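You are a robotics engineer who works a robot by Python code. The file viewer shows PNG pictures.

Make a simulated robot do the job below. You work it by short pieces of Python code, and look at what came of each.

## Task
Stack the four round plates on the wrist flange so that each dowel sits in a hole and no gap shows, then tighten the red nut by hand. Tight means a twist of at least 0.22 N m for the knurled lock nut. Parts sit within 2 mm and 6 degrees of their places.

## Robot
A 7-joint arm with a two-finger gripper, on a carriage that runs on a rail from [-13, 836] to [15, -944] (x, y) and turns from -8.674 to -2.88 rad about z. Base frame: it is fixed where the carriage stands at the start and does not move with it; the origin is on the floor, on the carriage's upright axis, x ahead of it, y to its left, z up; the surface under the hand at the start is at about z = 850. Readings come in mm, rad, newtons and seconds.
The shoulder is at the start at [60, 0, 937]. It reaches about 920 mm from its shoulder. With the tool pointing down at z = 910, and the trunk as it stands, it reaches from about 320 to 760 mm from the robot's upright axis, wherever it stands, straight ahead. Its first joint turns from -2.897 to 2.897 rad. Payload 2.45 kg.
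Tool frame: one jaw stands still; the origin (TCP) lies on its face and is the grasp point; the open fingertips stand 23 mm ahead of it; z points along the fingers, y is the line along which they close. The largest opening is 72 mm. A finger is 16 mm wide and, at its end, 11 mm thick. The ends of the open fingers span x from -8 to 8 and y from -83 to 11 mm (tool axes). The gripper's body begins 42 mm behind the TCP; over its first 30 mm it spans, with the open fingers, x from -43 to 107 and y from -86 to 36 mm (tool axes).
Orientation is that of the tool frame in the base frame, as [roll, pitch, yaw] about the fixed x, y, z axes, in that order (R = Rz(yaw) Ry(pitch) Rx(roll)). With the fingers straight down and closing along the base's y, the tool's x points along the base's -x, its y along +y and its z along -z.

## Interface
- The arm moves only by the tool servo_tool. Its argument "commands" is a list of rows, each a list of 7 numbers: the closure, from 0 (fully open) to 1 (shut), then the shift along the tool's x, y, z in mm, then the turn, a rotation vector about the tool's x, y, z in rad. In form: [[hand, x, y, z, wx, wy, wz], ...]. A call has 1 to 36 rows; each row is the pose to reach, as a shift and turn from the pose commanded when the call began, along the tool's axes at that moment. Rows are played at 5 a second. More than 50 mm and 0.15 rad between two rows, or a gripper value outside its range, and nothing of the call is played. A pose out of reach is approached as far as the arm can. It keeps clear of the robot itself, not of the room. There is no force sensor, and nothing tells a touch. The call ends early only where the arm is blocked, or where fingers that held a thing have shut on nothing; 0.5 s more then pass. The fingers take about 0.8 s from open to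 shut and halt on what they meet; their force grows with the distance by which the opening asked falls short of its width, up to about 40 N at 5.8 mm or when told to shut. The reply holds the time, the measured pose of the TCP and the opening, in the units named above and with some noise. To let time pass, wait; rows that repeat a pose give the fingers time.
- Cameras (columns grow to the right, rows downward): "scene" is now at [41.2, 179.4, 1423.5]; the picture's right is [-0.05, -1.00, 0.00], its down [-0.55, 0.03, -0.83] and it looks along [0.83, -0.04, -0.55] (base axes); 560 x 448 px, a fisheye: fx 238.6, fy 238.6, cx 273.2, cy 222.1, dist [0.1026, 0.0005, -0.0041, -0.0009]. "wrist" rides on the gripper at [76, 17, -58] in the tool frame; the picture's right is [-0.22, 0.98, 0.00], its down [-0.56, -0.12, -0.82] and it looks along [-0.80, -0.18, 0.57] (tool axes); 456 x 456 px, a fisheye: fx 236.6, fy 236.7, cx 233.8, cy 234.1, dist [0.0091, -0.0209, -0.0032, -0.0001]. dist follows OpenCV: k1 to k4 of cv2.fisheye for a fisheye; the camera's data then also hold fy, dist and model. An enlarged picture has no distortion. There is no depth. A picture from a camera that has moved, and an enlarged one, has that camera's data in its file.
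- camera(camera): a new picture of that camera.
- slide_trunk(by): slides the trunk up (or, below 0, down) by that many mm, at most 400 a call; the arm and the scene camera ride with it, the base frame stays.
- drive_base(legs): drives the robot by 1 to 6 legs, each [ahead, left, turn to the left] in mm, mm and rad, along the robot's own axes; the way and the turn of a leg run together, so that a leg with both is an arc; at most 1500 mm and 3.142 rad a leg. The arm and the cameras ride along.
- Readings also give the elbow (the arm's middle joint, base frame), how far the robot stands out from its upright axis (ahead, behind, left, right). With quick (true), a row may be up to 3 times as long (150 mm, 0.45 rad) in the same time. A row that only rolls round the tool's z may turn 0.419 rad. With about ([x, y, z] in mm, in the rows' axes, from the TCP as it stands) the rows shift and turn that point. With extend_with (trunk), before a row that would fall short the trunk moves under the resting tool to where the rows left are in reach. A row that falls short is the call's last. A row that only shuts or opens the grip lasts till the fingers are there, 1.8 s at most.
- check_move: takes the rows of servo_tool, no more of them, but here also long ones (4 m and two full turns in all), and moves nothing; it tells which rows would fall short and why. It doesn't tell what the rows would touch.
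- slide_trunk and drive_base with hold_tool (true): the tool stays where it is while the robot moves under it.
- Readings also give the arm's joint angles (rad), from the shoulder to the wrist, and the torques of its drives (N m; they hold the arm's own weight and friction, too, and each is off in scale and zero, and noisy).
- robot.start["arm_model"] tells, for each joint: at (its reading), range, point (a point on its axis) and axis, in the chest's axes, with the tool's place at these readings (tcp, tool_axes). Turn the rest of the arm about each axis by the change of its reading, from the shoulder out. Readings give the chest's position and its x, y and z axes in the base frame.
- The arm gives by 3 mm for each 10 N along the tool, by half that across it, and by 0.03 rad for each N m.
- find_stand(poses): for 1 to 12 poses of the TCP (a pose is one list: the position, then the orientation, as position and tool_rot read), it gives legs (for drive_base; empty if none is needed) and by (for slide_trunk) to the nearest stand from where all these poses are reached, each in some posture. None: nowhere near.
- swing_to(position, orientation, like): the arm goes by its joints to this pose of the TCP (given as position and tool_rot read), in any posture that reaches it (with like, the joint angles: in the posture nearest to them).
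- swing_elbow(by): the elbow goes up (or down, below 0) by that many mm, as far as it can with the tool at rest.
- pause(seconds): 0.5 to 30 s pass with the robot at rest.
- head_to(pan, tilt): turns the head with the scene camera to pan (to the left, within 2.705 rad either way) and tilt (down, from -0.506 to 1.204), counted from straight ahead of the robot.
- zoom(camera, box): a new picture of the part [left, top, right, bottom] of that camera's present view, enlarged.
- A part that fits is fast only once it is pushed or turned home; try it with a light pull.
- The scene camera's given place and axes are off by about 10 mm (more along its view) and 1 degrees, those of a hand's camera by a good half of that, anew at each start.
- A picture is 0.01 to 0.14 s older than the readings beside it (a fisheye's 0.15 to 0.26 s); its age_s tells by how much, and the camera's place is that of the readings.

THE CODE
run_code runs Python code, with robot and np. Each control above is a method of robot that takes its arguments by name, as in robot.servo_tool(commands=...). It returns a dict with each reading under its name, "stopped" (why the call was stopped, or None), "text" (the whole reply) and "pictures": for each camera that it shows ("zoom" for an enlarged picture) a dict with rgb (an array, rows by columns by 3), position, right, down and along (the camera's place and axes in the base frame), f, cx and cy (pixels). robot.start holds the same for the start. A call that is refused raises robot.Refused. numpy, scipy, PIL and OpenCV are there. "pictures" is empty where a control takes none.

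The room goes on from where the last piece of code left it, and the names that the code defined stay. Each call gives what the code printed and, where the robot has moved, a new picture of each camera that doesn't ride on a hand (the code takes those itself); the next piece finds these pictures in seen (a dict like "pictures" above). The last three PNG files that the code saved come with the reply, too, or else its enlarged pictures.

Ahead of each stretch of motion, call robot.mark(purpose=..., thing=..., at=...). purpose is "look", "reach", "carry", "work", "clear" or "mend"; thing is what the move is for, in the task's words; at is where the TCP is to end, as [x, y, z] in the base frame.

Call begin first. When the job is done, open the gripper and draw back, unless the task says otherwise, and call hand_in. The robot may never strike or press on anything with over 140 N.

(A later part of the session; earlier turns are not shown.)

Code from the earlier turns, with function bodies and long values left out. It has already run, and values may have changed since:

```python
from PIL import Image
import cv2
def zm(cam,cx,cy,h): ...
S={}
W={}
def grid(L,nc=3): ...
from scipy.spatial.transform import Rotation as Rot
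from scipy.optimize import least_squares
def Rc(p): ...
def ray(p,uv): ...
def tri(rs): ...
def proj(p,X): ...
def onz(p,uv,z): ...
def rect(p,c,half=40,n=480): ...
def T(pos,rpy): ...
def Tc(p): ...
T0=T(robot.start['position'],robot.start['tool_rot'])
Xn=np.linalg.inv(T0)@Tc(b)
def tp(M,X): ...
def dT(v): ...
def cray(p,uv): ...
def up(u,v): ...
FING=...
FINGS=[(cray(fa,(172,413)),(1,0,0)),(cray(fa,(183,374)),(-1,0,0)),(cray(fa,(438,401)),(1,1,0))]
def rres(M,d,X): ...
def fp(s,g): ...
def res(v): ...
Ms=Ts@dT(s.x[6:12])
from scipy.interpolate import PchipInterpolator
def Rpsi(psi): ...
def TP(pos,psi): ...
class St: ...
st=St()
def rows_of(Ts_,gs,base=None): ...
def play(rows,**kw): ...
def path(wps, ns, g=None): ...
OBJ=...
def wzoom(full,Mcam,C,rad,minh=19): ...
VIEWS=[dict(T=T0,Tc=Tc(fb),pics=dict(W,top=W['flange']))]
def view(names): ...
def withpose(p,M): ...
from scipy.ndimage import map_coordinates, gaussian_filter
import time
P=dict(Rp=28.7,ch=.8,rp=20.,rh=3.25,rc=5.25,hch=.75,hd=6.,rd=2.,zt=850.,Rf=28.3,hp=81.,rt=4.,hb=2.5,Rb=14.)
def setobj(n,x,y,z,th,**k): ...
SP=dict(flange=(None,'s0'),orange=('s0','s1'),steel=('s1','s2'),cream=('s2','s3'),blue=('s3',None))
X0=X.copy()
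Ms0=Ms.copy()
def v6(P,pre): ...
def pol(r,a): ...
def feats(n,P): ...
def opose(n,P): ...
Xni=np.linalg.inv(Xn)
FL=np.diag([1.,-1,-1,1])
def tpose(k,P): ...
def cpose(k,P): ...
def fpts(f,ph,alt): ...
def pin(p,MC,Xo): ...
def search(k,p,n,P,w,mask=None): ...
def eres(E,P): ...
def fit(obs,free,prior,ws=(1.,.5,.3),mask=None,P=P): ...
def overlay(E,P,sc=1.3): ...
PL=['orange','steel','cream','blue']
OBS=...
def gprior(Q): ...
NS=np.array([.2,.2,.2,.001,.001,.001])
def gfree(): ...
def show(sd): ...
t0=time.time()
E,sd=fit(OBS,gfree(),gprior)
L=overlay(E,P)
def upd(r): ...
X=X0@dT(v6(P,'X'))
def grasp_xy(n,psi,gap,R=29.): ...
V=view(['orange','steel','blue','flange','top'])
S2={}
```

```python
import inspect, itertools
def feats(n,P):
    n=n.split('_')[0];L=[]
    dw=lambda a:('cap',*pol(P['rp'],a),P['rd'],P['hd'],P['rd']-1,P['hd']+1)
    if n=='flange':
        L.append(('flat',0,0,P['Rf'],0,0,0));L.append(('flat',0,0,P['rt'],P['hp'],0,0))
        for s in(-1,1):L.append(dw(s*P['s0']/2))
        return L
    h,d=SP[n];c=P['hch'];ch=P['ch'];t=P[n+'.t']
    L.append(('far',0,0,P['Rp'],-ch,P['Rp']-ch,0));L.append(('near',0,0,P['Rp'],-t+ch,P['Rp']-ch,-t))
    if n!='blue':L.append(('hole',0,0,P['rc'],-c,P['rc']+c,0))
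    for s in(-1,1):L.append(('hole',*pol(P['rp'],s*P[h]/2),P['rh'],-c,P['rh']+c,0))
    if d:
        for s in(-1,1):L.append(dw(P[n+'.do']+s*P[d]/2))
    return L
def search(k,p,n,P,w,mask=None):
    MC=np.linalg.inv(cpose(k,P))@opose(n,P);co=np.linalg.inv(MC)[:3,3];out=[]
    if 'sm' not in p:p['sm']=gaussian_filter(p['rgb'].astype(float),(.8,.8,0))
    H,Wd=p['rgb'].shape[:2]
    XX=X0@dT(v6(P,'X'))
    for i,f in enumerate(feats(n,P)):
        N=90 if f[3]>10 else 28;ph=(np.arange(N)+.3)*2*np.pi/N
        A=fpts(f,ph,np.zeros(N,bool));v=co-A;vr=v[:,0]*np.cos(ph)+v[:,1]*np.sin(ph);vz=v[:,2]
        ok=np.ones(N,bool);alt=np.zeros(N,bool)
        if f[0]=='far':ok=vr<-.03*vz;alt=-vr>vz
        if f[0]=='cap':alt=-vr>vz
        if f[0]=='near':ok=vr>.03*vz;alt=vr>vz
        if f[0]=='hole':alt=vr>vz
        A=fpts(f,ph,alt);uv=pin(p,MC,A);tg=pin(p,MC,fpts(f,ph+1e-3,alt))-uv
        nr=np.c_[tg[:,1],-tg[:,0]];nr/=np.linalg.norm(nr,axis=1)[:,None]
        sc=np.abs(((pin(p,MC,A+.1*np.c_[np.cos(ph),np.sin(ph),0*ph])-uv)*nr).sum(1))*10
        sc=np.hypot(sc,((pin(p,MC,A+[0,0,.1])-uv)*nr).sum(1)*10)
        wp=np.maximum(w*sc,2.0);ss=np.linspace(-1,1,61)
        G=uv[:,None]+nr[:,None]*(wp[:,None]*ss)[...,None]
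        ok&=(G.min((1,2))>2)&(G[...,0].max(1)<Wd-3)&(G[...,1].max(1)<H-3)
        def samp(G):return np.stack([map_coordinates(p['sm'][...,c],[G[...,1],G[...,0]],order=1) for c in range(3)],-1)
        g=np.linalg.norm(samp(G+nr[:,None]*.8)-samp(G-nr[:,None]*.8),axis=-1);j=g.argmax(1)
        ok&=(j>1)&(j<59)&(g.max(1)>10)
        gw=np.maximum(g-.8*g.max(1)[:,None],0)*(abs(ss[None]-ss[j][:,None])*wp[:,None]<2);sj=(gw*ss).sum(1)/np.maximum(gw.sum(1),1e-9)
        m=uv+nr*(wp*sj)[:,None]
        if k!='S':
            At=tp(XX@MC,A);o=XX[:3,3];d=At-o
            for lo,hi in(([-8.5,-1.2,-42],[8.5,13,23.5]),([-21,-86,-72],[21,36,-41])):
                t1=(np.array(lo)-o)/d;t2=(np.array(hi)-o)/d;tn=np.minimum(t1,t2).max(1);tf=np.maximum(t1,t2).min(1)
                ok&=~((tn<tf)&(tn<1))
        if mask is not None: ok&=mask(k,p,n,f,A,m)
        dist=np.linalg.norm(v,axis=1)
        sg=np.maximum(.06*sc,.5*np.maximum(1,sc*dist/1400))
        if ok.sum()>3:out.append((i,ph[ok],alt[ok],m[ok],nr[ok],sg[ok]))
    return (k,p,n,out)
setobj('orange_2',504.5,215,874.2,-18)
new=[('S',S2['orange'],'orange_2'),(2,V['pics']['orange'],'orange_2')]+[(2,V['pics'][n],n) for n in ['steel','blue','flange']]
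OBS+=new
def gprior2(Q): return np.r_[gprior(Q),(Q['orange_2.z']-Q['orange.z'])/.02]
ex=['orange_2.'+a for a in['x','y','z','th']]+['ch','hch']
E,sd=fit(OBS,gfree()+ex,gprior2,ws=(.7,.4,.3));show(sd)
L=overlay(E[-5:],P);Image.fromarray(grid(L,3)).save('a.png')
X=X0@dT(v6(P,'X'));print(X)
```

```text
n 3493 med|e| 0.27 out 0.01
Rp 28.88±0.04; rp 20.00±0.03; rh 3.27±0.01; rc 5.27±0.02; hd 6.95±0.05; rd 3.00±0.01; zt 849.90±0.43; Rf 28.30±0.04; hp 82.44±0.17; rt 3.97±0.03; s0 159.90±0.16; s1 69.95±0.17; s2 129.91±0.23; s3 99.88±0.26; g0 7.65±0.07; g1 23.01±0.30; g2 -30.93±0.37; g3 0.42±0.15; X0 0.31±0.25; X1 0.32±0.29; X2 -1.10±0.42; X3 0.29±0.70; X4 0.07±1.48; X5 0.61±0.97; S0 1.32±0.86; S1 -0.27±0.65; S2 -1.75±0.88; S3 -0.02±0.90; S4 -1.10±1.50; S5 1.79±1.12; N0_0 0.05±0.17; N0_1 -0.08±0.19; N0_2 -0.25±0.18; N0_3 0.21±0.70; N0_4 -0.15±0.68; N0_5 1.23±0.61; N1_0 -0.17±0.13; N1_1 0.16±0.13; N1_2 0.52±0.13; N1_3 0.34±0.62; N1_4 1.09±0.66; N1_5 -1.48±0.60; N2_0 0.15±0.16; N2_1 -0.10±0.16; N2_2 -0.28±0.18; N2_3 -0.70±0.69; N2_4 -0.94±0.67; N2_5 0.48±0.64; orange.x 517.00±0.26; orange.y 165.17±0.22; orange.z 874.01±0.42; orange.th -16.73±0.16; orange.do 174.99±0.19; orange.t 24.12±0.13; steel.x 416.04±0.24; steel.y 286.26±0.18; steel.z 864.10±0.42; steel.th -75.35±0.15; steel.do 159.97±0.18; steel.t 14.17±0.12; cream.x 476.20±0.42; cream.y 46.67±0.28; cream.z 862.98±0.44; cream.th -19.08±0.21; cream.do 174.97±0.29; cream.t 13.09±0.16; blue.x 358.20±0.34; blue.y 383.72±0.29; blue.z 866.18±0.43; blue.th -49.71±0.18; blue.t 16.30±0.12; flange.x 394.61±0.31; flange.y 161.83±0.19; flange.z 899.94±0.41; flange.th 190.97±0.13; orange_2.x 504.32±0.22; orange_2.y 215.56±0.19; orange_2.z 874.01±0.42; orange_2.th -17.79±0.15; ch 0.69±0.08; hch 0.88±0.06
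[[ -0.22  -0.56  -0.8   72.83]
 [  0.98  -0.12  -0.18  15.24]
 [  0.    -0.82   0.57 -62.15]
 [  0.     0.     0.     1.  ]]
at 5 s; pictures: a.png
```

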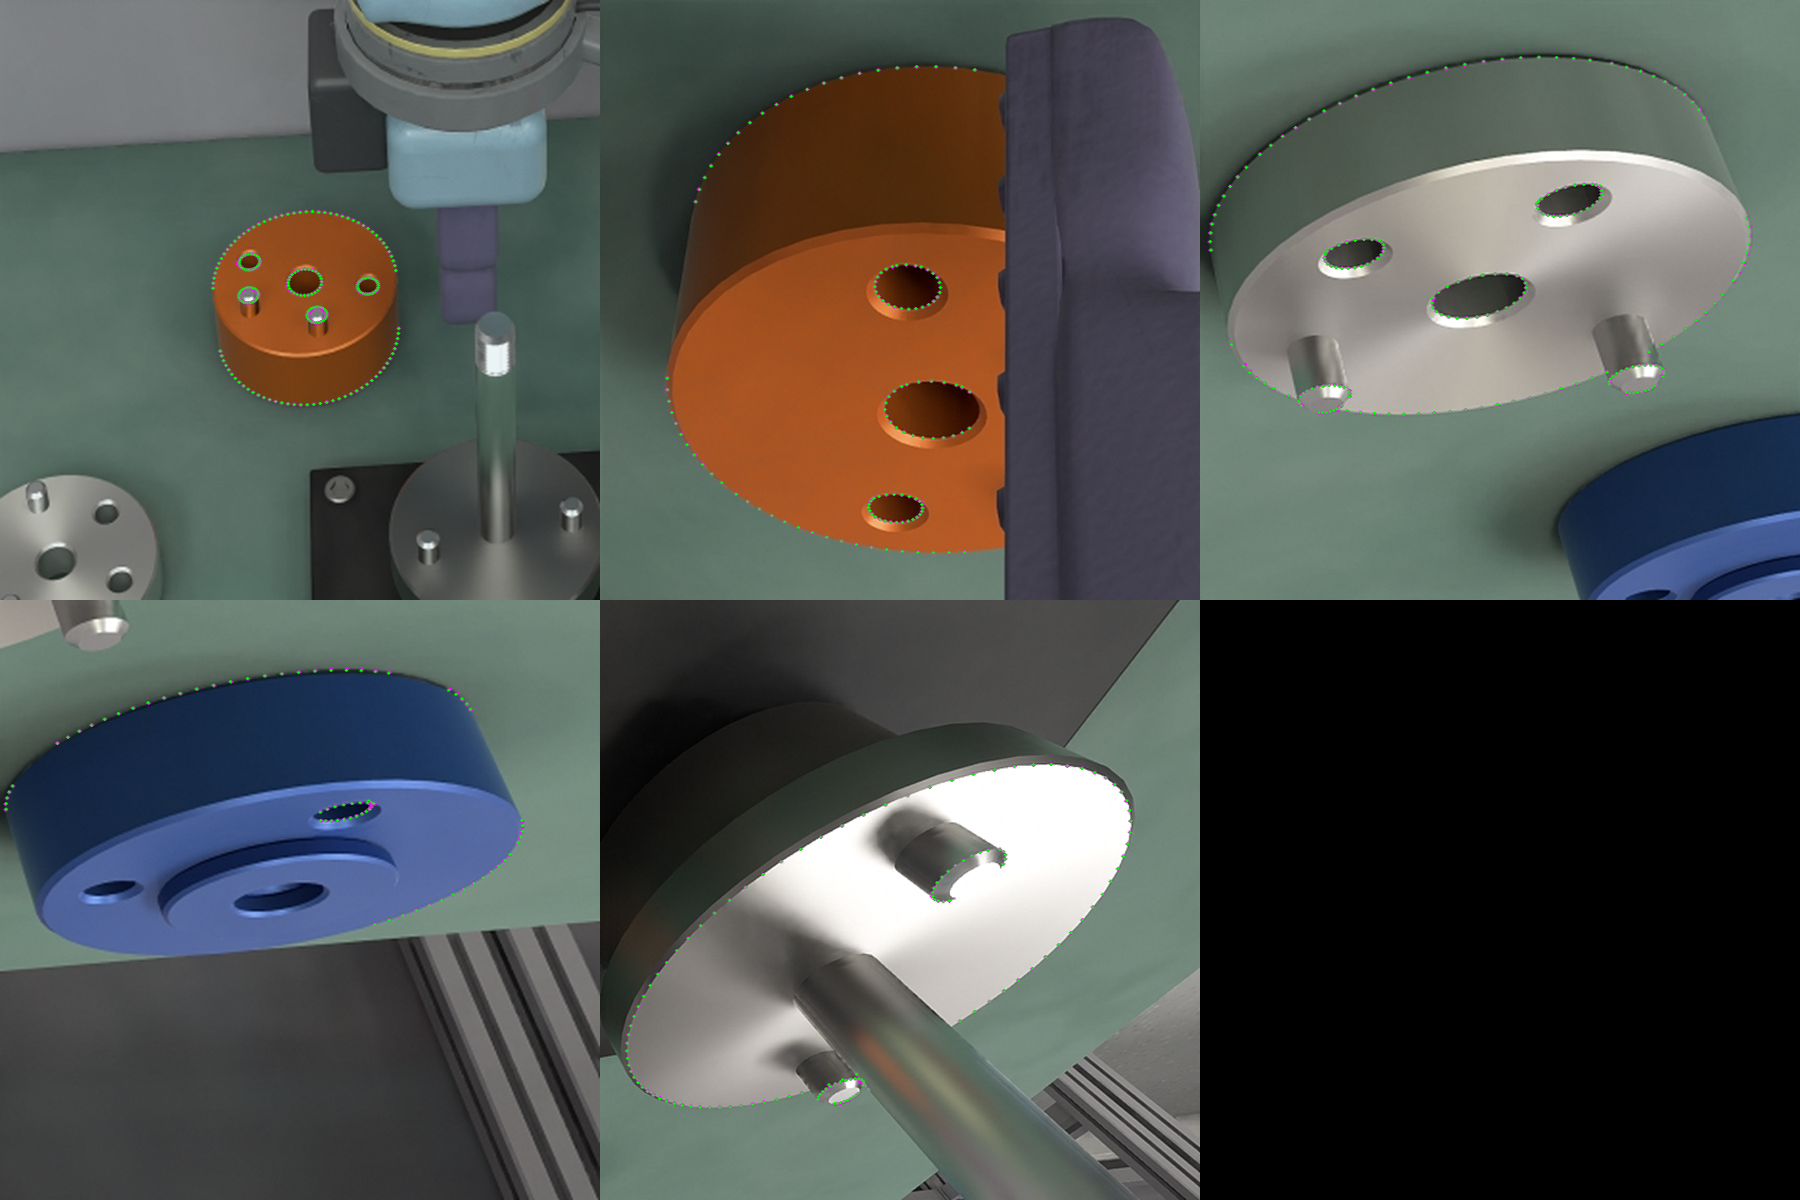

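```python
def sync():
    for n in PL+['flange']:OBJ[n]=[P[CUR.get(n,n)+'.'+a] for a in 'xyz']
    OBJ['top']=[P['flange.x'],P['flange.y'],P['flange.z']+P['hp']]
CUR={'orange':'orange_2'};sync()
g=grasp_xy('orange',270,3)
robot.mark(purpose='reach',thing='orange plate',at=[475.3,215.6,890.6])
r=play(rows_of(path([[g[0]-.5,g[1]-6,906,270],[*g,891,270]],[4,3]),[0]*7))
V=view(['orange','steel','blue'])
def handfit(n,k=None,init=None,tilt=False,ws=(1.5,.7,.3),pic=None):
    k=len(VIEWS)-1 if k is None else k
    h=n+'_h'
    M=FL@np.linalg.inv(tpose(k,P))@opose(CUR.get(n,n),P) if init is None else init
    setobj(h,*M[:3,3],np.degrees(np.arctan2(M[1,0],M[0,0])));P[h+'.rx']=-M[1,2]*1e3;P[h+'.ry']=M[0,2]*1e3
    E,sd=fit([('H',VIEWS[k]['pics'][n] if pic is None else pic,h)],[h+'.'+a for a in['x','y','z','th','rx','ry']],lambda Q:np.zeros(1),ws=ws)
    print('pred',M[:3,3],'tilt',-M[1,2]*1e3,M[0,2]*1e3);show(sd);return E
E=handfit('orange');Image.fromarray(overlay(E,P)[0]).save('a.png')
```

```text
max step 15.8 0.002
t 6.9 pos [471.52 217.11 894.29] read [472.8, 217.4, 893.0] cmd [472.53 217.67 890.96] psi 270.24 tilt [6.52 6.28] cmdtilt [4.75 2.86] w 71.9 stopped None
  q [-0.457, 0.461, 0.035, 1.925, -0.248, 0.871, -1.299] tau [0.36, -19.13, -1.75, -8.91, 0.16, -0.07, -0.07]
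view 3 ['orange', 'steel', 'blue'] cam-vs-reading [-0. -0.  0.] [-0. -0. -0.]
n 219 med|e| 0.30 out 0.01
pred [  1.81  32.66 -20.48] tilt -6.544463360601457 -6.250754233849062
orange_h.x 2.02±0.05; orange_h.y 31.50±0.04; orange_h.z -18.27±0.06; orange_h.th 72.05±0.10; orange_h.rx -6.37±1.73; orange_h.ry -5.44±1.63
at 7 s; pictures: scene, w.png, a.png
```

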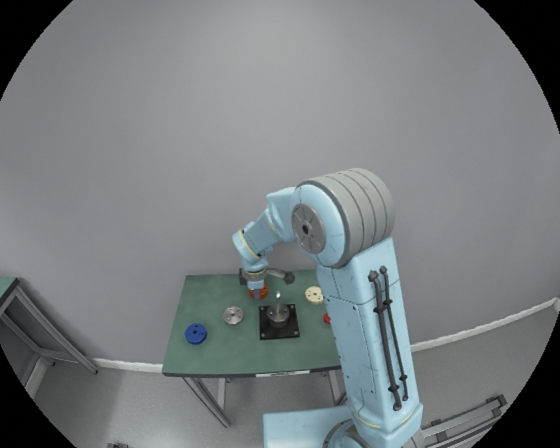

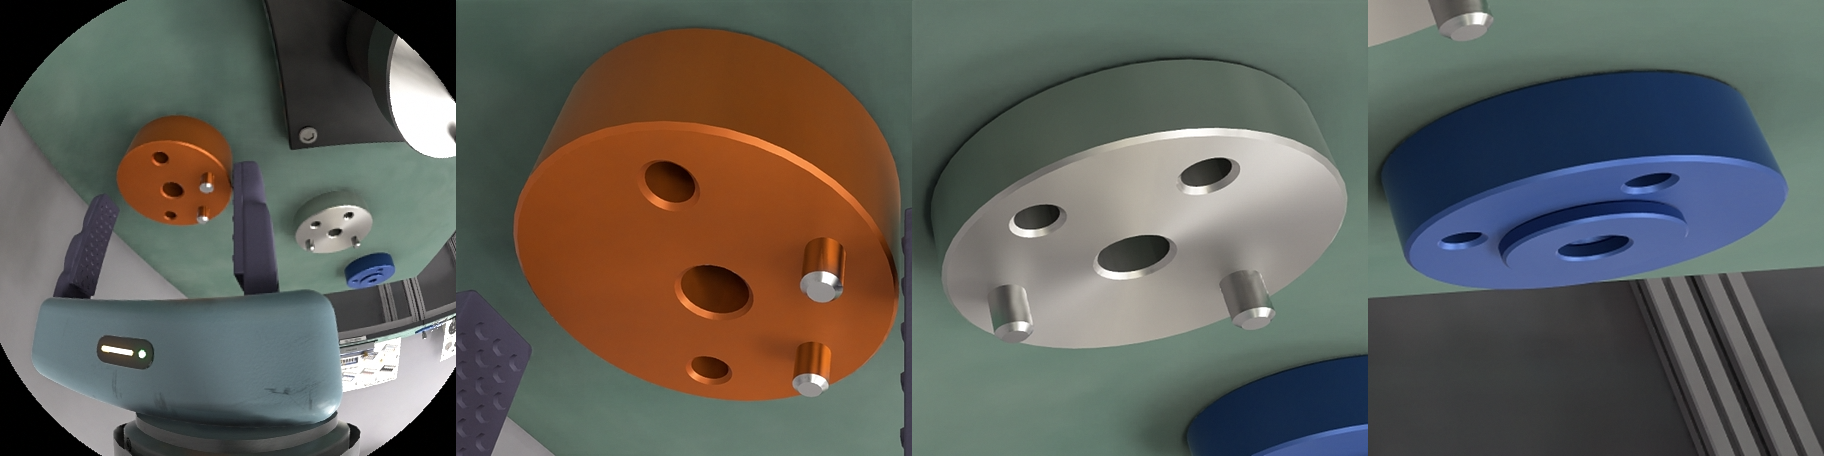

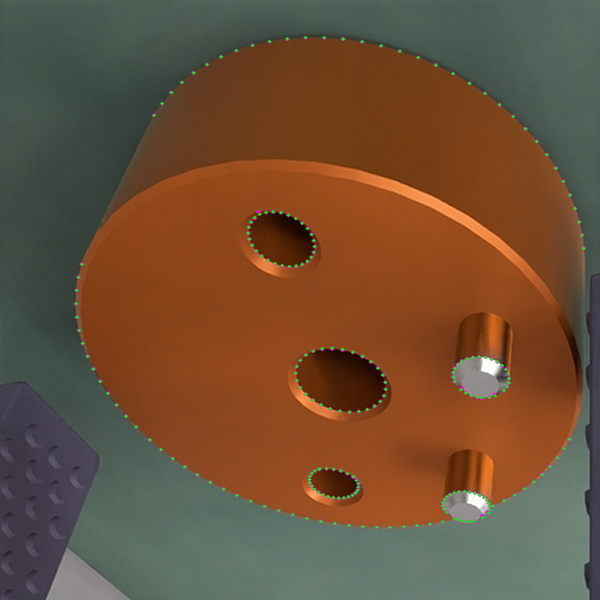

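```python
for k in (1,2,3):
    print(k,VIEWS[k]['full']['position'],[p['position'] for p in VIEWS[k]['pics'].values()])
print(robot.camera(camera='wrist')['pictures']['wrist']['position'])
p=wzoom(st.full,st.T@X,OBJ['orange'],32);E=handfit('orange',pic=p)
OBS+=[(3,V['pics']['orange'],'orange_2')]+[(3,V['pics'][n],n) for n in ['steel','blue']]
# start view 3 from the hand fit
def setpose(k,Tt):
    D=np.linalg.inv(VIEWS[k]['Tc']@Xni)@Tt
    for i,x in enumerate(np.r_[D[:3,3],Rot.from_matrix(D[:3,:3]).as_rotvec()*1e3]):P['N%d_%d'%(k,i)]=float(x)
setpose(3,opose('orange_2',P)@np.linalg.inv(opose('orange_h',P))@FL)
NS=np.array([1.2,1.2,1.2,.003,.003,.003])
def gprior2(Q): return np.r_[gprior(Q),(Q['orange_2.z']-Q['orange.z'])/.02,(Q['rp']-20)/.03]
E,sd=fit(OBS,gfree()+ex,gprior2,ws=(.7,.4,.3));show(sd)
X=X0@dT(v6(P,'X'));print(X)
def pdiff(A,B): return np.r_[A[:3,3]-B[:3,3],Rot.from_matrix(A[:3,:3]@B[:3,:3].T).as_rotvec()*1e3]
VIEWS[0].update(cmd=T0,Tr=T0);VIEWS[1].update(cmd=TP([447,211,1060],240),Tr=VIEWS[1]['T'])
for k in(2,3):l=st.log[k-1];VIEWS[k].update(cmd=l['cmd'],Tr=T(l['r']['position'],l['r']['tool_rot']))
for k in range(4):
    Tv=tpose(k,P);print(k,'vis-cam',pdiff(Tv,VIEWS[k]['Tc']@Xni),'vis-read',pdiff(Tv,VIEWS[k]['Tr']),'vis-cmd',pdiff(Tv,VIEWS[k]['cmd']))
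```

```text
1 [ 394.5  152.9 1115.9] [array([ 394.5,  152.9, 1115.9]), array([ 394.5,  152.9, 1115.9]), array([ 394.5,  152.9, 1115.9]), array([ 394.5,  152.9, 1115.9]), array([ 394.5,  152.9, 1115.9]), array([ 394.5,  152.9, 1115.9]), array([ 394.5,  152.9, 1115.9]), array([ 394.5,  152.9, 1115.9])]
2 [467.5  89.9 966.6] [array([467.5,  89.9, 966.6]), array([467.5,  89.9, 966.6]), array([467.5,  89.9, 966.6]), array([467.5,  89.9, 966.6])]
3 [454.7 141.8 949.3] [array([454.7, 141.8, 949.3]), array([454.7, 141.8, 949.3]), array([454.7, 141.8, 949.3])]
[454.7 141.8 949.3]
n 219 med|e| 0.31 out 0.01
pred [  1.81  32.66 -20.48] tilt -6.544463360601457 -6.250754233849062
orange_h.x 2.02±0.05; orange_h.y 31.50±0.04; orange_h.z -18.27±0.06; orange_h.th 72.05±0.10; orange_h.rx -6.41±1.73; orange_h.ry -5.48±1.63
n 4007 med|e| 0.27 out 0.01
Rp 28.89±0.05; rp 19.98±0.03; rh 3.27±0.01; rc 5.26±0.02; hd 6.94±0.05; rd 3.00±0.01; zt 850.39±0.82; Rf 28.27±0.05; hp 82.46±0.21; rt 3.97±0.03; s0 159.93±0.14; s1 69.97±0.13; s2 129.94±0.21; s3 99.88±0.25; g0 7.64±0.08; g1 23.01±0.30; g2 -30.85±0.41; g3 0.35±0.18; X0 0.16±0.30; X1 0.31±0.32; X2 -0.95±0.59; X3 0.73±1.37; X4 0.91±2.34; X5 0.24±1.20; S0 2.01±1.47; S1 -0.75±0.94; S2 -1.65±1.20; S3 -0.47±0.97; S4 -2.43±2.37; S5 0.99±1.60; N0_0 0.33±0.66; N0_1 -0.32±0.76; N0_2 -0.79±0.66; N0_3 -0.01±1.30; N0_4 -0.25±1.43; N0_5 0.63±1.50; N1_0 -0.04±0.61; N1_1 0.40±0.61; N1_2 0.11±0.61; N1_3 0.55±1.20; N1_4 0.79±1.37; N1_5 -2.04±1.49; N2_0 0.12±0.65; N2_1 0.16±0.63; N2_2 -0.83±0.62; N2_3 -0.46±1.25; N2_4 -1.12±1.38; N2_5 0.08±1.51; N3_0 -0.24±0.64; N3_1 -0.81±0.61; N3_2 1.56±0.63; N3_3 -0.36±1.31; N3_4 1.02±1.44; N3_5 1.80±1.51; orange.x 516.80±0.70; orange.y 165.28±0.65; orange.z 874.50±0.81; orange.th -16.64±0.19; orange.do 174.97±0.14; orange.t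 24.12±0.11; steel.x 415.75±0.70; steel.y 286.15±0.65; steel.z 864.56±0.81; steel.th -75.27±0.18; steel.do 159.96±0.15; steel.t 14.14±0.10; cream.x 476.21±0.82; cream.y 46.80±0.68; cream.z 863.45±0.83; cream.th -18.98±0.24; cream.do 174.97±0.29; cream.t 13.06±0.15; blue.x 357.81±0.83; blue.y 383.47±0.75; blue.z 866.66±0.82; blue.th -49.62±0.21; blue.t 16.29±0.10; flange.x 394.51±0.69; flange.y 161.76±0.66; flange.z 900.45±0.80; flange.th 191.05±0.18; orange_2.x 504.05±0.68; orange_2.y 215.62±0.64; orange_2.z 874.50±0.81; orange_2.th -17.74±0.18; ch 0.72±0.07; hch 0.87±0.05
[[ -0.22  -0.56  -0.8   72.74]
 [  0.98  -0.12  -0.18  15.07]
 [  0.    -0.82   0.57 -62.06]
 [  0.     0.     0.     1.  ]]
0 vis-cam [-0.33 -0.32  0.79  0.01 -0.25 -0.63] vis-read [-0.33 -0.32  0.79  0.01 -0.25 -0.63] vis-cmd [-0.33 -0.32  0.79  0.01 -0.25 -0.63]
1 vis-cam [-0.32  0.23 -0.11 -0.97 -0.09  2.04] vis-read [-1.43  0.14  1.15  2.67  0.92  2.97] vis-cmd [-0.63 -1.26  0.55  3.11 -2.32  0.36]
2 vis-cam [-0.15 -0.12  0.83  1.12  0.47 -0.09] vis-read [-0.66 -2.33  2.77 -0.16  0.87  1.75] vis-cmd [-0.17 -2.14  0.97 -1.74  5.21  1.93]
3 vis-cam [ 0.82  0.25 -1.55 -1.01  0.37 -1.8 ] vis-read [-0.46 -0.04 -0.26  0.24 -0.58  0.66] vis-cmd [-0.19 -0.3   1.78  2.38 -1.43  4.46]
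at 7 s; pictures: 063_zoom.png
```

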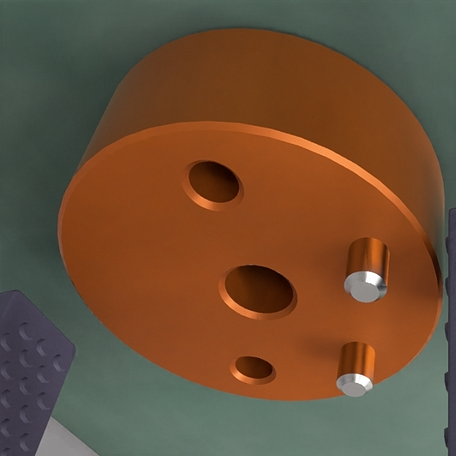

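```python
def view(names,Tt=None):
    full=st.full
    V=dict(T=st.T.copy(),Tc=Tc(full),full=full,pics={},cmd=st.cmd.copy(),Tr=st.Tr.copy())
    for n in names:
        if n.endswith('_h'): C=tp(st.T@FL,[P[n+'.'+a] for a in 'xyz'])[0]-[0,0,3]
        else: C=OBJ[n]
        p=wzoom(full,st.T@X,C,dict(top=9,nut=22,nut_h=22).get(n,33))
        if p is not None:V['pics'][n]=p
    VIEWS.append(V);print('view',len(VIEWS)-1,list(V['pics']))
    Image.fromarray(grid([full['rgb']]+[p['rgb'] for p in V['pics'].values()],4)).save('w.png')
    return V
def hand_target(h,x,y,z):
    Md=np.eye(4);Md[:3,:3]=Rot.from_rotvec([0,0,np.radians(P[h+'.th'])]).as_matrix();Md[:3,3]=[x,y,z]
    return FL@opose(h,P)@np.linalg.inv(Md)@FL
def row(g,D): return [float(g),*map(float,D[:3,3]),*map(float,Rot.from_matrix(D[:3,:3]).as_rotvec())]
D=hand_target('orange_h',0,28.9,-16.5);print(row(0,D))
r=play([row(.03,D),row(.08,D),row(.13,D),row(1,D)])
V=view(['orange','steel'])
E=handfit('orange');Image.fromarray(overlay(E,P)[0]).save('a.png')
```

```text
[0.0, 1.9243130208105854, -2.7066564104870743, 1.5887844714843524, -0.0064085859825592124, 0.005482576415611274, -1.1176901644734136e-16]
t 8.5 pos [474.05 213.43 891.72] read [475.5, 214.2, 890.1] cmd [475.24 215.74 889.38] psi 269.96 tilt [-5.04 -2.7 ] cmdtilt [-1.67 -2.61] w 57.0 stopped None
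  q [-0.454, 0.471, 0.033, 1.913, -0.257, 0.888, -1.304] tau [-0.43, -18.9, -1.77, -8.64, 0.17, 0.05, -0.05]
view 4 ['orange', 'steel']
n 213 med|e| 0.25 out 0.00
pred [ -2.26  30.09 -17.06] tilt 5.0375221220172754 2.708039601841672
orange_h.x -1.09±0.05; orange_h.y 29.06±0.04; orange_h.z -16.58±0.06; orange_h.th 72.19±0.10; orange_h.rx 3.94±1.82; orange_h.ry 2.75±1.69
at 9 s; pictures: scene, w.png, a.png
```

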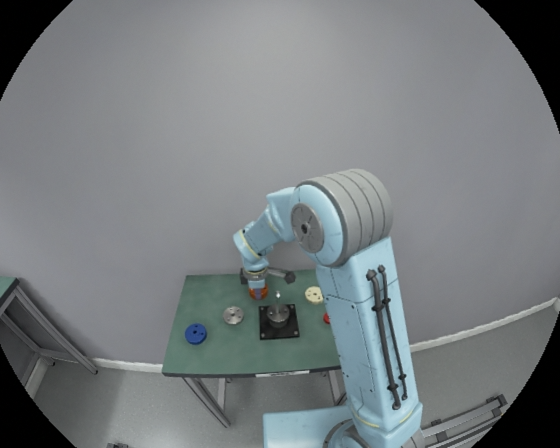

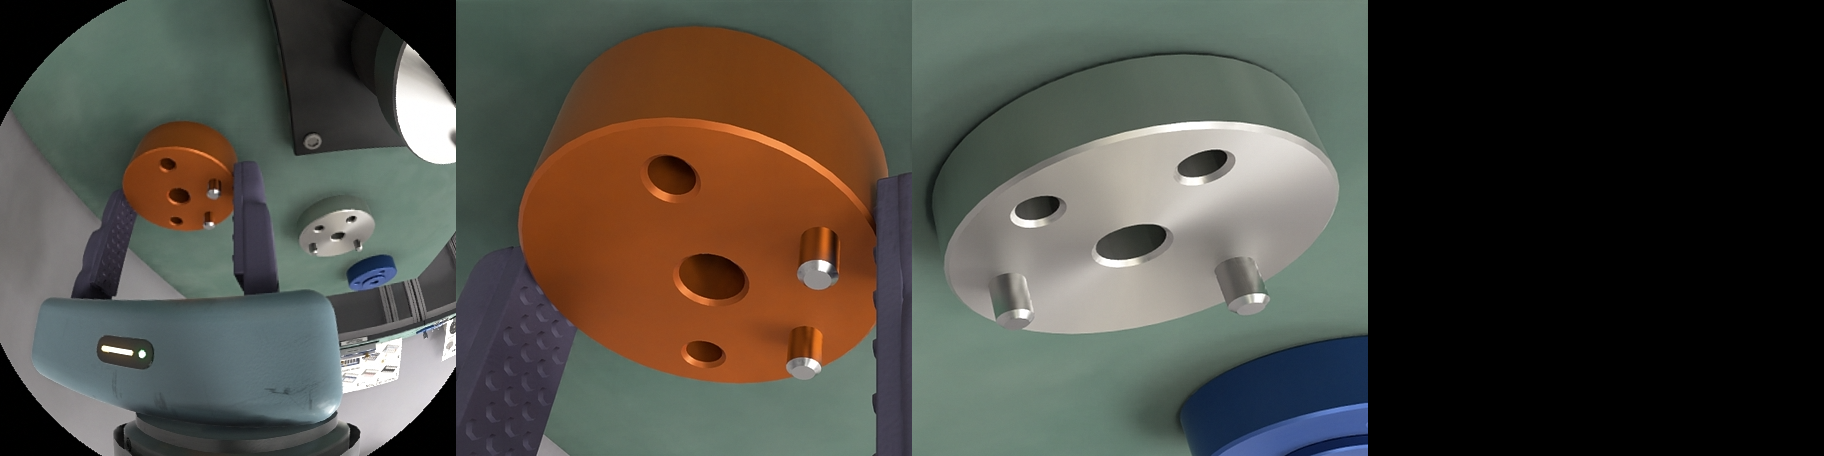

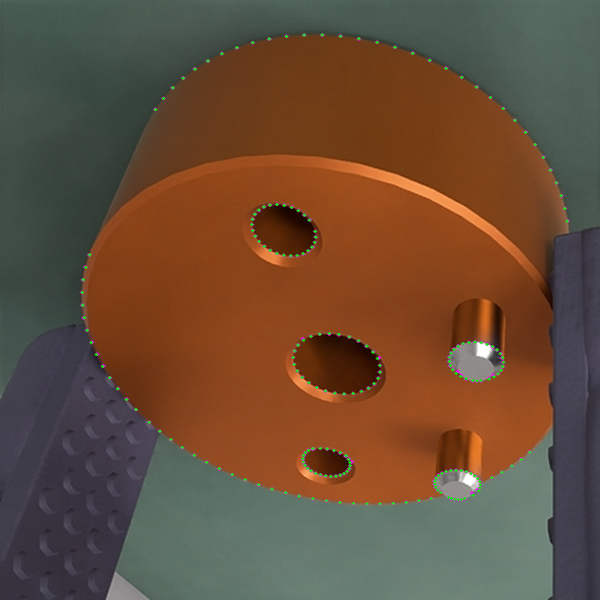

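```python
def trap(n,a=3):
    v=np.minimum(1,np.minimum(np.arange(1,n+1),np.arange(n,0,-1))/(a+1.));return np.cumsum(v)/v.sum()
def path2(wps,ns,psi,off=(0,0,0),span=None):
    off=np.array(off,float);B=st.cmd;p0=tp(B,off)[0];psi0=np.degrees(np.arctan2(B[1,0],B[0,0]))%360
    pts=np.vstack([p0]+[np.array(w,float) for w in wps]);t=np.r_[0,np.cumsum(ns)];N=t[-1]
    Q=PchipInterpolator(np.r_[-1,t,N+1],np.vstack([pts[0],pts,pts[-1]]))(np.arange(1,N+1))
    a,b=span or (0,N);s=np.r_[np.zeros(a),trap(b-a,2),np.ones(N-b)]
    e=Rot.from_matrix(B[:3,:3]@Rpsi(psi0).T).as_rotvec();out=[]
    for i in range(N):
        M=np.eye(4);M[:3,:3]=Rot.from_rotvec(e*(1-(i+1)/N)).as_matrix()@Rpsi(psi0+s[i]*(psi-psi0));M[:3,3]=Q[i]-M[:3,:3]@off;out.append(M)
    d=np.array([pdiff(x,y) for x,y in zip(out,[B]+out)]);print('max step',np.linalg.norm(d[:,:3],axis=1).max().round(1),np.linalg.norm(d[:,3:],axis=1).max().round(0))
    return out
def go(Ts_,g,**kw):
    gs=np.broadcast_to(g,len(Ts_));return play(rows_of(Ts_,gs,st.cmd),**kw)
def hoff(h): return [P[h+'.x'],-P[h+'.y'],-P[h+'.z']]
sync();fx,fy=P['flange.x'],P['flange.y']
Ts_=path2([[501,214,950],[455,191,1028],[fx+3,fy+1.5,1025],[fx,fy,1012]],[6,7,7,3],P['flange.th']-P['orange_h.th'],hoff('orange_h'),span=(2,22))
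robot.mark(purpose='carry',thing='orange plate',at=[float(Ts_[-1][0,3]),float(Ts_[-1][1,3]),941])
r=go(Ts_,1)
V=view(['orange_h','flange','cream','nut','steel'])
E=handfit('orange',init=opose('orange_h',P),pic=V['pics']['orange_h'])
sz,t=zm('scene',278,295,30);Image.fromarray(sz['rgb']).save('z.png')
```

```text
max step 17.1 146.0
t 13.6 pos [ 417.99  176.71 1029.64] read [418.0, 177.7, 1027.6] cmd [ 419.44  176.74 1028.58] psi 118.99 tilt [ 3.1  -0.88] cmdtilt [-0.  0.] w 57.0 stopped None
  q [-0.796, 0.157, -0.38, 1.925, -0.284, 1.257, 1.107] tau [0.24, -12.5, -2.63, -10.21, 0.28, 0.18, -0.1]
view 5 ['orange_h', 'flange', 'cream', 'nut']
n 214 med|e| 0.23 out 0.00
pred [ -1.09  29.06 -16.58] tilt 3.936432839248765 2.7521945474458223
orange_h.x -1.09±0.05; orange_h.y 29.07±0.04; orange_h.z -16.59±0.06; orange_h.th 72.18±0.10; orange_h.rx 4.01±1.78; orange_h.ry 2.52±1.70
at 14 s; pictures: scene, w.png, z.png
```

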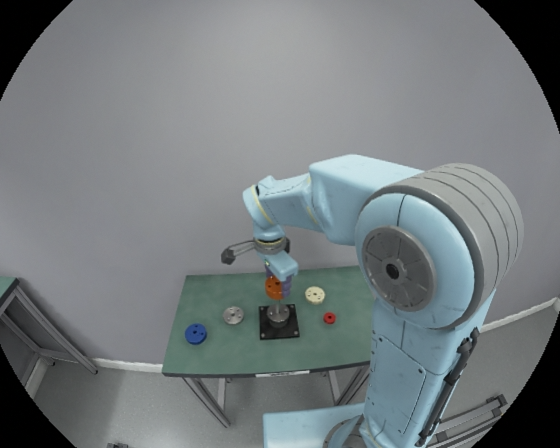

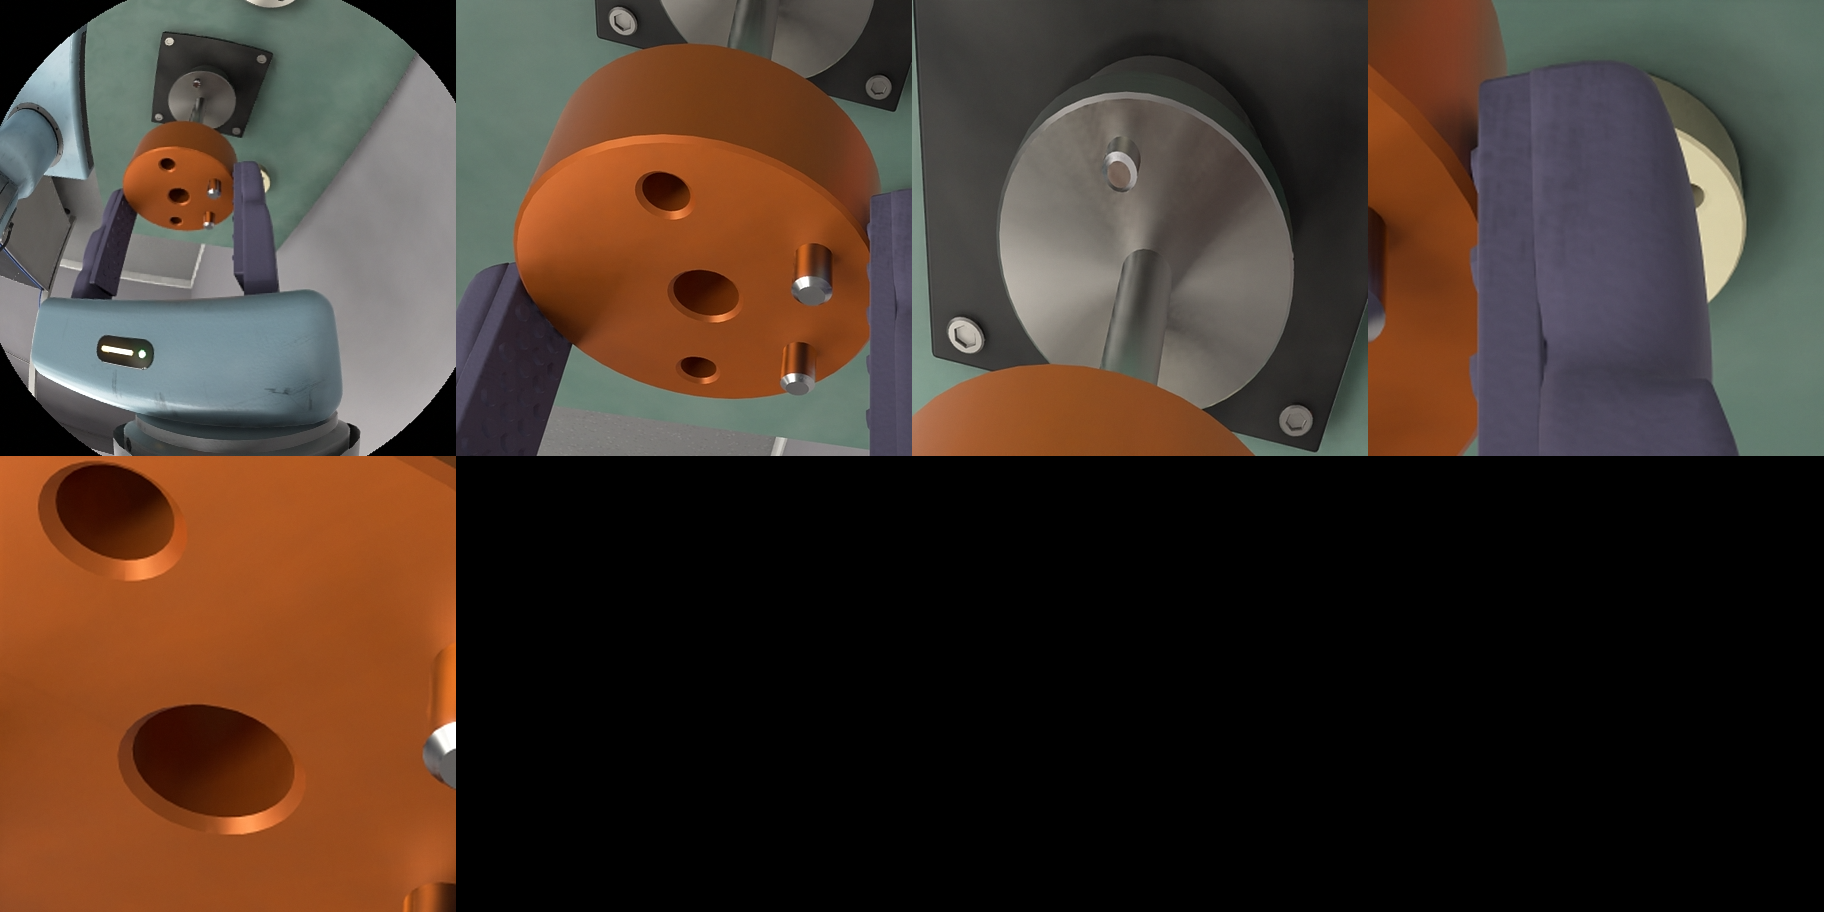

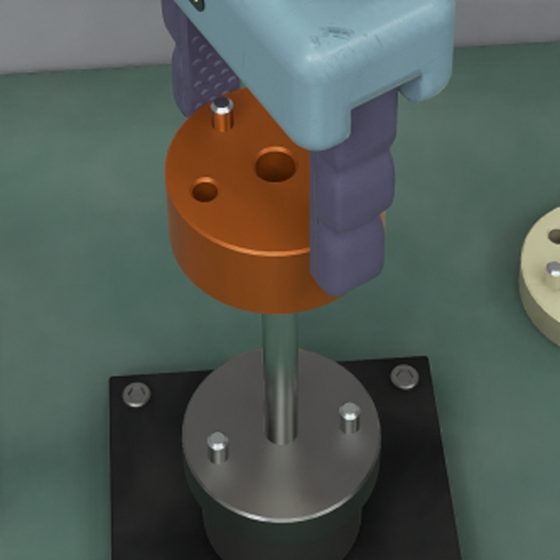

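```python
_feats=feats
P.update(bs=43.,br=4.3,bh=.8,rpost=4.95);setobj('base',fx,fy,861.2,1.0)
def feats(n,P):
    if n=='base':
        L=[]
        for sx,sy in itertools.product((-1,1),(-1,1)):
            L+=[('far',sx*P['bs'],sy*P['bs'],P['br'],0,P['br'],0),('near',sx*P['bs'],sy*P['bs'],P['br'],-P['bh'],P['br'],-P['bh'])]
        return L
    L=_feats(n,P)
    if n=='flange':L.append(('side',0,0,P['rpost'],2,P['rpost'],66))
    return L
def fpts(f,ph,alt):
    a=np.asarray(alt,float);r=f[3]+a*(f[5]-f[3]);z=f[4]+a*(f[6]-f[4]);return np.c_[f[1]+r*np.cos(ph),f[2]+r*np.sin(ph),z]
_opose=opose
def opose(n,P):
    if '@' in n:
        h,k=n.split('@');return tpose(int(k),P)@FL@_opose(h,P)
    return _opose(n,P)
def cyl_hit(o,A,r,z1,z2):
    d=A-o;a=(d[:,:2]**2).sum(1);b=d[:,:2]@o[:2];c=o[:2]@o[:2]-r*r;q=b*b-a*c;s=np.sqrt(np.maximum(q,0))
    ta,tb=(z1-o[2])/d[:,2],(z2-o[2])/d[:,2]
    tn=np.maximum((-b-s)/a,np.minimum(ta,tb));tf=np.minimum((-b+s)/a,np.maximum(ta,tb));return (q>0)&(tn<tf)&(tn<1)&(tf>0)
def search(k,p,n,P,w,mask=None):
    MO=opose(n,P);MC=np.linalg.inv(cpose(k,P))@MO;co=np.linalg.inv(MC)[:3,3];out=[]
    if 'sm' not in p:p['sm']=gaussian_filter(p['rgb'].astype(float),(.8,.8,0))
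    H,Wd=p['rgb'].shape[:2];XX=X0@dT(v6(P,'X'))
    for i,f in enumerate(feats(n,P)):
        N=90 if f[3]>10 else 28;ph=(np.arange(N)+.3)*2*np.pi/N
        A=fpts(f,ph,np.zeros(N,bool));v=co-A;vr=v[:,0]*np.cos(ph)+v[:,1]*np.sin(ph);vz=v[:,2]
        ok=np.ones(N,bool);alt=np.zeros(N,bool)
        if f[0]=='far':ok=vr<-.03*vz;alt=-vr>vz
        if f[0]=='cap':alt=-vr>vz
        if f[0]=='near':ok=vr>.03*vz;alt=vr>vz
        if f[0]=='hole':alt=vr>vz
        if f[0]=='side':
            a0=np.arctan2(co[1],co[0]);da=np.arccos(min(1,f[3]/np.hypot(*co[:2])));ph=a0+da*np.repeat([-1,1],N//2);alt=np.tile(np.linspace(0,1,N//2),2);ok&=np.hypot(*co[:2])>40
        A=fpts(f,ph,alt);uv=pin(p,MC,A);tg=pin(p,MC,A+[0,0,.01] if f[0]=='side' else fpts(f,ph+1e-3,alt))-uv
        nr=np.c_[tg[:,1],-tg[:,0]];nr/=np.linalg.norm(nr,axis=1)[:,None]
        sc=np.abs(((pin(p,MC,A+.1*np.c_[np.cos(ph),np.sin(ph),0*ph])-uv)*nr).sum(1))*10
        sc=np.hypot(sc,((pin(p,MC,A+[0,0,.1])-uv)*nr).sum(1)*10)
        wp=np.maximum(w*sc,2.0);ss=np.linspace(-1,1,61)
        G=uv[:,None]+nr[:,None]*(wp[:,None]*ss)[...,None]
        ok&=(G.min((1,2))>2)&(G[...,0].max(1)<Wd-3)&(G[...,1].max(1)<H-3)
        def samp(G):return np.stack([map_coordinates(p['sm'][...,c],[G[...,1],G[...,0]],order=1) for c in range(3)],-1)
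        g=np.linalg.norm(samp(G+nr[:,None]*.8)-samp(G-nr[:,None]*.8),axis=-1);j=g.argmax(1)
        ok&=(j>1)&(j<59)&(g.max(1)>10)
        gw=np.maximum(g-.8*g.max(1)[:,None],0)*(abs(ss[None]-ss[j][:,None])*wp[:,None]<2);sj=(gw*ss).sum(1)/np.maximum(gw.sum(1),1e-9)
        m=uv+nr*(wp*sj)[:,None]
        MT=XX@MC if k!='S' else (np.linalg.inv(tpose(p['k'],P))@MO if 'k' in p else None)
        if MT is not None:
            At=tp(MT,A);o=tp(MT,co)[0];d=At-o;wd=p.get('w',72)
            for lo,hi in(([-8.5,-1.2,-42],[8.5,13,23.5]),([-21,-86,-72],[21,36,-41]),([-9,-wd-14,-42],[9,-wd-1,23.5])):
                t1=(np.array(lo)-o)/d;t2=(np.array(hi)-o)/d;tn=np.minimum(t1,t2).max(1);tf=np.maximum(t1,t2).min(1)
                ok&=~((tn<tf)&(tn<1))
        for on,r_,z1,z2 in p.get('occ',[]):
            if on==n or k=='H':continue
            MT=np.linalg.inv(opose(on,P))@MO;ok&=~cyl_hit(tp(MT,co)[0],tp(MT,A),r_,z1,z2)
        dist=np.linalg.norm(v,axis=1)
        sg=np.maximum(.06*sc,.5*np.maximum(1,sc*dist/1400))
        if ok.sum()>3:out.append((i,ph[ok],alt[ok],m[ok],nr[ok],sg[ok]))
    return (k,p,n,out)
V['pics']['base']=wzoom(st.full,st.T@X,[fx,fy,861],62)
sb,t=zm('scene',279,321,22)
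# screws from the earlier views first
ob=[('S',S['flange'],'base'),(0,W['flange'],'base'),(1,VIEWS[1]['pics']['flange2'],'base')]
bfree=['base.x','base.y','base.z','base.th','bs','br','bh']
E,sd=fit(ob,bfree,lambda Q:np.zeros(1),ws=(2,1,.5,.3));show(sd)
k=5
for p in list(V['pics'].values())+[sz]:p['occ']=[('orange_h@5',30,-25,1)];p['w']=57
sz['k']=5
new=[(5,V['pics']['base'],'base'),(5,V['pics']['flange'],'flange')]
Nf=lambda k:['N%d_%d'%(k,i) for i in range(6)]
E,sd=fit(new,Nf(5),lambda Q:v6(Q,'N5_')/NS,ws=(2.5,1,.5,.3));show(sd)
def report(h,k,t=None):
    M=opose(h+'@%d'%k,P);t=P[h.split('_')[0]+'.t'] if t is None else t;b=tp(M,[0,0,-t])[0]
    print('bottom centre - post',b[:2]-[P['flange.x'],P['flange.y']],'above flange %.2f'%(b[2]-P['flange.z']),'th %.2f'%(np.degrees(np.arctan2(M[1,0],M[0,0]))%360),'tilt',M[:2,2]*1e3,'vis-cmd',pdiff(tpose(k,P),VIEWS[k]['cmd']))
    return M
report('orange_h',5)
new.append(('S',sz,'orange_h@5'))
E,sd=fit(new,Nf(5),lambda Q:v6(Q,'N5_')/NS,ws=(1,.5,.3));show(sd);report('orange_h',5)
Image.fromarray(grid(overlay(E,P))).save('a.png')
```

```text
n 238 med|e| 0.38 out 0.00
base.x 394.46±0.06; base.y 161.81±0.05; base.z 862.56±0.23; base.th 1.02±0.05; bs 43.04±0.04; br 4.00±0.06; bh 1.56±0.36
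n 164 med|e| 1.20 out 0.07
N5_0 -1.82±0.24; N5_1 0.67±0.23; N5_2 2.64±0.28; N5_3 0.19±1.84; N5_4 1.07±1.74; N5_5 0.38±1.59
bottom centre - post [ 0.1  -1.45] above flange 85.78 th 191.15 tilt [-0.13  4.18] vis-cmd [ 0.03 -1.3  -1.57 -0.04 -2.42  1.93]
n 175 med|e| 1.12 out 0.06
N5_0 -1.82±0.20; N5_1 0.74±0.21; N5_2 2.78±0.26; N5_3 0.68±1.72; N5_4 0.47±1.43; N5_5 0.53±1.60
bottom centre - post [ 0.15 -1.44] above flange 85.66 th 191.14 tilt [0.01 4.93] vis-cmd [ 0.09 -1.26 -1.71 -0.79 -2.28  1.78]
at 14 s; pictures: a.png
```

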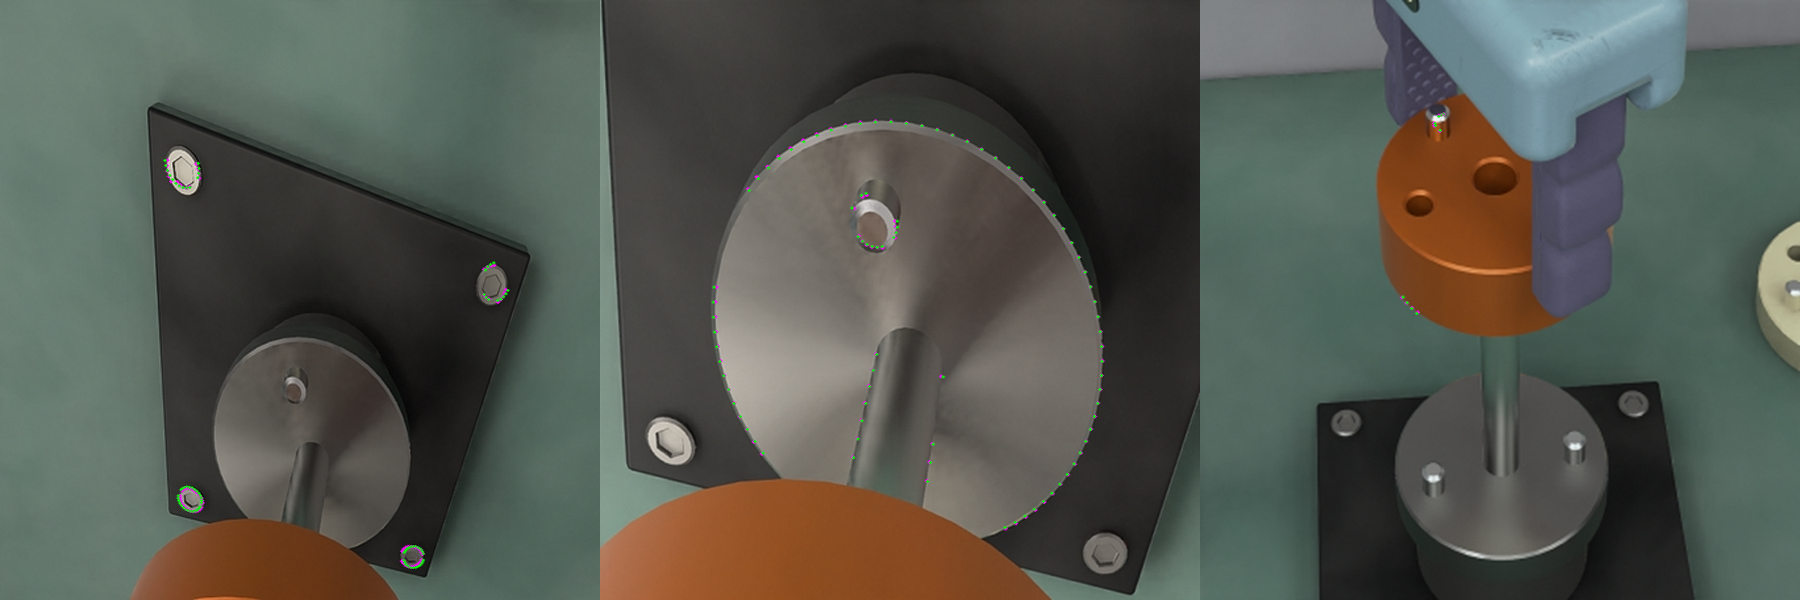

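```python
_f2=feats
P['Rf2']=28.9;P['chf']=.7
def feats(n,P):
    L=_f2(n,P)
    if n=='flange':L.append(('cap',0,0,P['Rf2'],-P['chf'],P['Rf'],0))
    return L
for a in Nf(5):P[a]=0.
E,sd=fit([new[0],new[2]],Nf(5),lambda Q:v6(Q,'N5_')/NS,ws=(2.,1.5,1,.5,.3));show(sd);report('orange_h',5)
E,sd=fit(new,Nf(5),lambda Q:v6(Q,'N5_')/NS,ws=(.35,.3));show(sd);report('orange_h',5)
OBS+=ob+new
hf=['orange_h.'+a for a in['x','y','z','th','rx','ry']]
E,sd=fit(OBS+[('H',V['pics']['orange_h'],'orange_h')],gfree()+ex+bfree+hf+['Rf2','chf','rpost'],gprior2,ws=(.35,.3));show(sd);report('orange_h',5)
X=X0@dT(v6(P,'X'))
Image.fromarray(grid(overlay(E[-7:-1],P))).save('a.png')
```

```text
n 227 med|e| 0.34 out 0.00
N5_0 -0.12±0.14; N5_1 2.09±0.22; N5_2 -0.48±0.29; N5_3 1.63±1.61; N5_4 -0.93±0.69; N5_5 2.12±1.24
bottom centre - post [0.47 0.67] above flange 88.95 th 191.05 tilt [0.17 6.62] vis-cmd [ 0.44  0.88  1.54 -2.49 -2.12  0.19]
n 372 med|e| 0.56 out 0.01
N5_0 -0.18±0.10; N5_1 2.11±0.14; N5_2 -0.36±0.18; N5_3 2.89±1.22; N5_4 -1.11±0.64; N5_5 2.44±1.19
bottom centre - post [0.47 0.61] above flange 88.87 th 191.03 tilt [1.19 7.38] vis-cmd [ 0.48  0.84  1.43 -3.25 -1.11 -0.14]
n 5154 med|e| 0.28 out 0.01
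Rp 28.88±0.05; rp 19.99±0.03; rh 3.26±0.01; rc 5.26±0.02; hd 6.94±0.04; rd 3.00±0.01; zt 850.70±0.76; Rf 28.29±0.05; hp 82.38±0.20; rt 3.98±0.03; s0 159.96±0.12; s1 69.98±0.12; s2 129.90±0.20; s3 99.88±0.25; g0 7.67±0.07; g1 23.01±0.30; g2 -31.03±0.39; g3 0.49±0.16; X0 0.36±0.29; X1 0.36±0.31; X2 -1.34±0.52; X3 0.37±1.25; X4 0.24±2.24; X5 0.29±1.18; S0 2.49±1.29; S1 0.08±0.82; S2 -2.43±1.10; S3 0.64±0.79; S4 -2.62±2.22; S5 1.59±1.50; N0_0 0.66±0.61; N0_1 -0.56±0.63; N0_2 -0.65±0.60; N0_3 -0.03±1.21; N0_4 -0.33±1.31; N0_5 0.46±1.37; N1_0 0.16±0.57; N1_1 0.59±0.54; N1_2 0.11±0.54; N1_3 0.21±1.13; N1_4 1.03±1.27; N1_5 -2.31±1.36; N2_0 0.10±0.62; N2_1 0.49±0.56; N2_2 -0.82±0.56; N2_3 -0.66±1.18; N2_4 -1.17±1.27; N2_5 -0.43±1.38; N3_0 -0.27±0.61; N3_1 -0.50±0.55; N3_2 1.54±0.57; N3_3 -0.71±1.26; N3_4 1.18±1.35; N3_5 1.34±1.39; N5_0 -0.37±0.63; N5_1 1.25±0.69; N5_2 -0.15±0.56; N5_3 1.84±1.66; N5_4 -0.31±1.46; N5_5 1.87±1.70; orange.x 516.25±0.60; orange.y 165.08±0.57; orange.z 874.80±0.75; orange.th -16.67±0.18; orange.do 174.99±0.12; orange.t 24.11±0.11; steel.x 415.24±0.61; steel.y 285.96±0.57; steel.z 864.85±0.75; steel.th -75.27±0.17; steel.do 159.95±0.15; steel.t 14.13±0.10; cream.x 475.62±0.72; cream.y 46.62±0.60; cream.z 863.75±0.76; cream.th -19.01±0.24; cream.do 174.97±0.29; cream.t 13.06±0.14; blue.x 357.33±0.75; blue.y 383.27±0.66; blue.z 866.96±0.75; blue.th -49.64±0.21; blue.t 16.28±0.09; flange.x 393.96±0.59; flange.y 161.60±0.56; flange.z 900.66±0.73; flange.th 191.01±0.17; orange_2.x 503.55±0.59; orange_2.y 215.41±0.56; orange_2.z 874.80±0.75; orange_2.th -17.76±0.17; ch 0.71±0.07; hch 0.87±0.05; base.x 393.87±0.60; base.y 161.65±0.57; base.z 862.81±0.78; base.th 1.02±0.15; bs 43.04±0.08; br 4.01±0.05; bh 1.47±0.32; orange_h.x -0.80±0.31; orange_h.y 28.86±0.21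; orange_h.z -16.26±0.47; orange_h.th 72.15±0.17; orange_h.rx 4.11±2.17; orange_h.ry 2.53±2.11; Rf2 28.97±0.05; chf 0.80±0.06; rpost 4.99±0.03
bottom centre - post [0.43 0.57] above flange 88.77 th 191.03 tilt [0.73 6.24] vis-cmd [-0.18  0.26  1.22 -2.04 -1.64  0.44]
at 14 s; pictures: a.png
```

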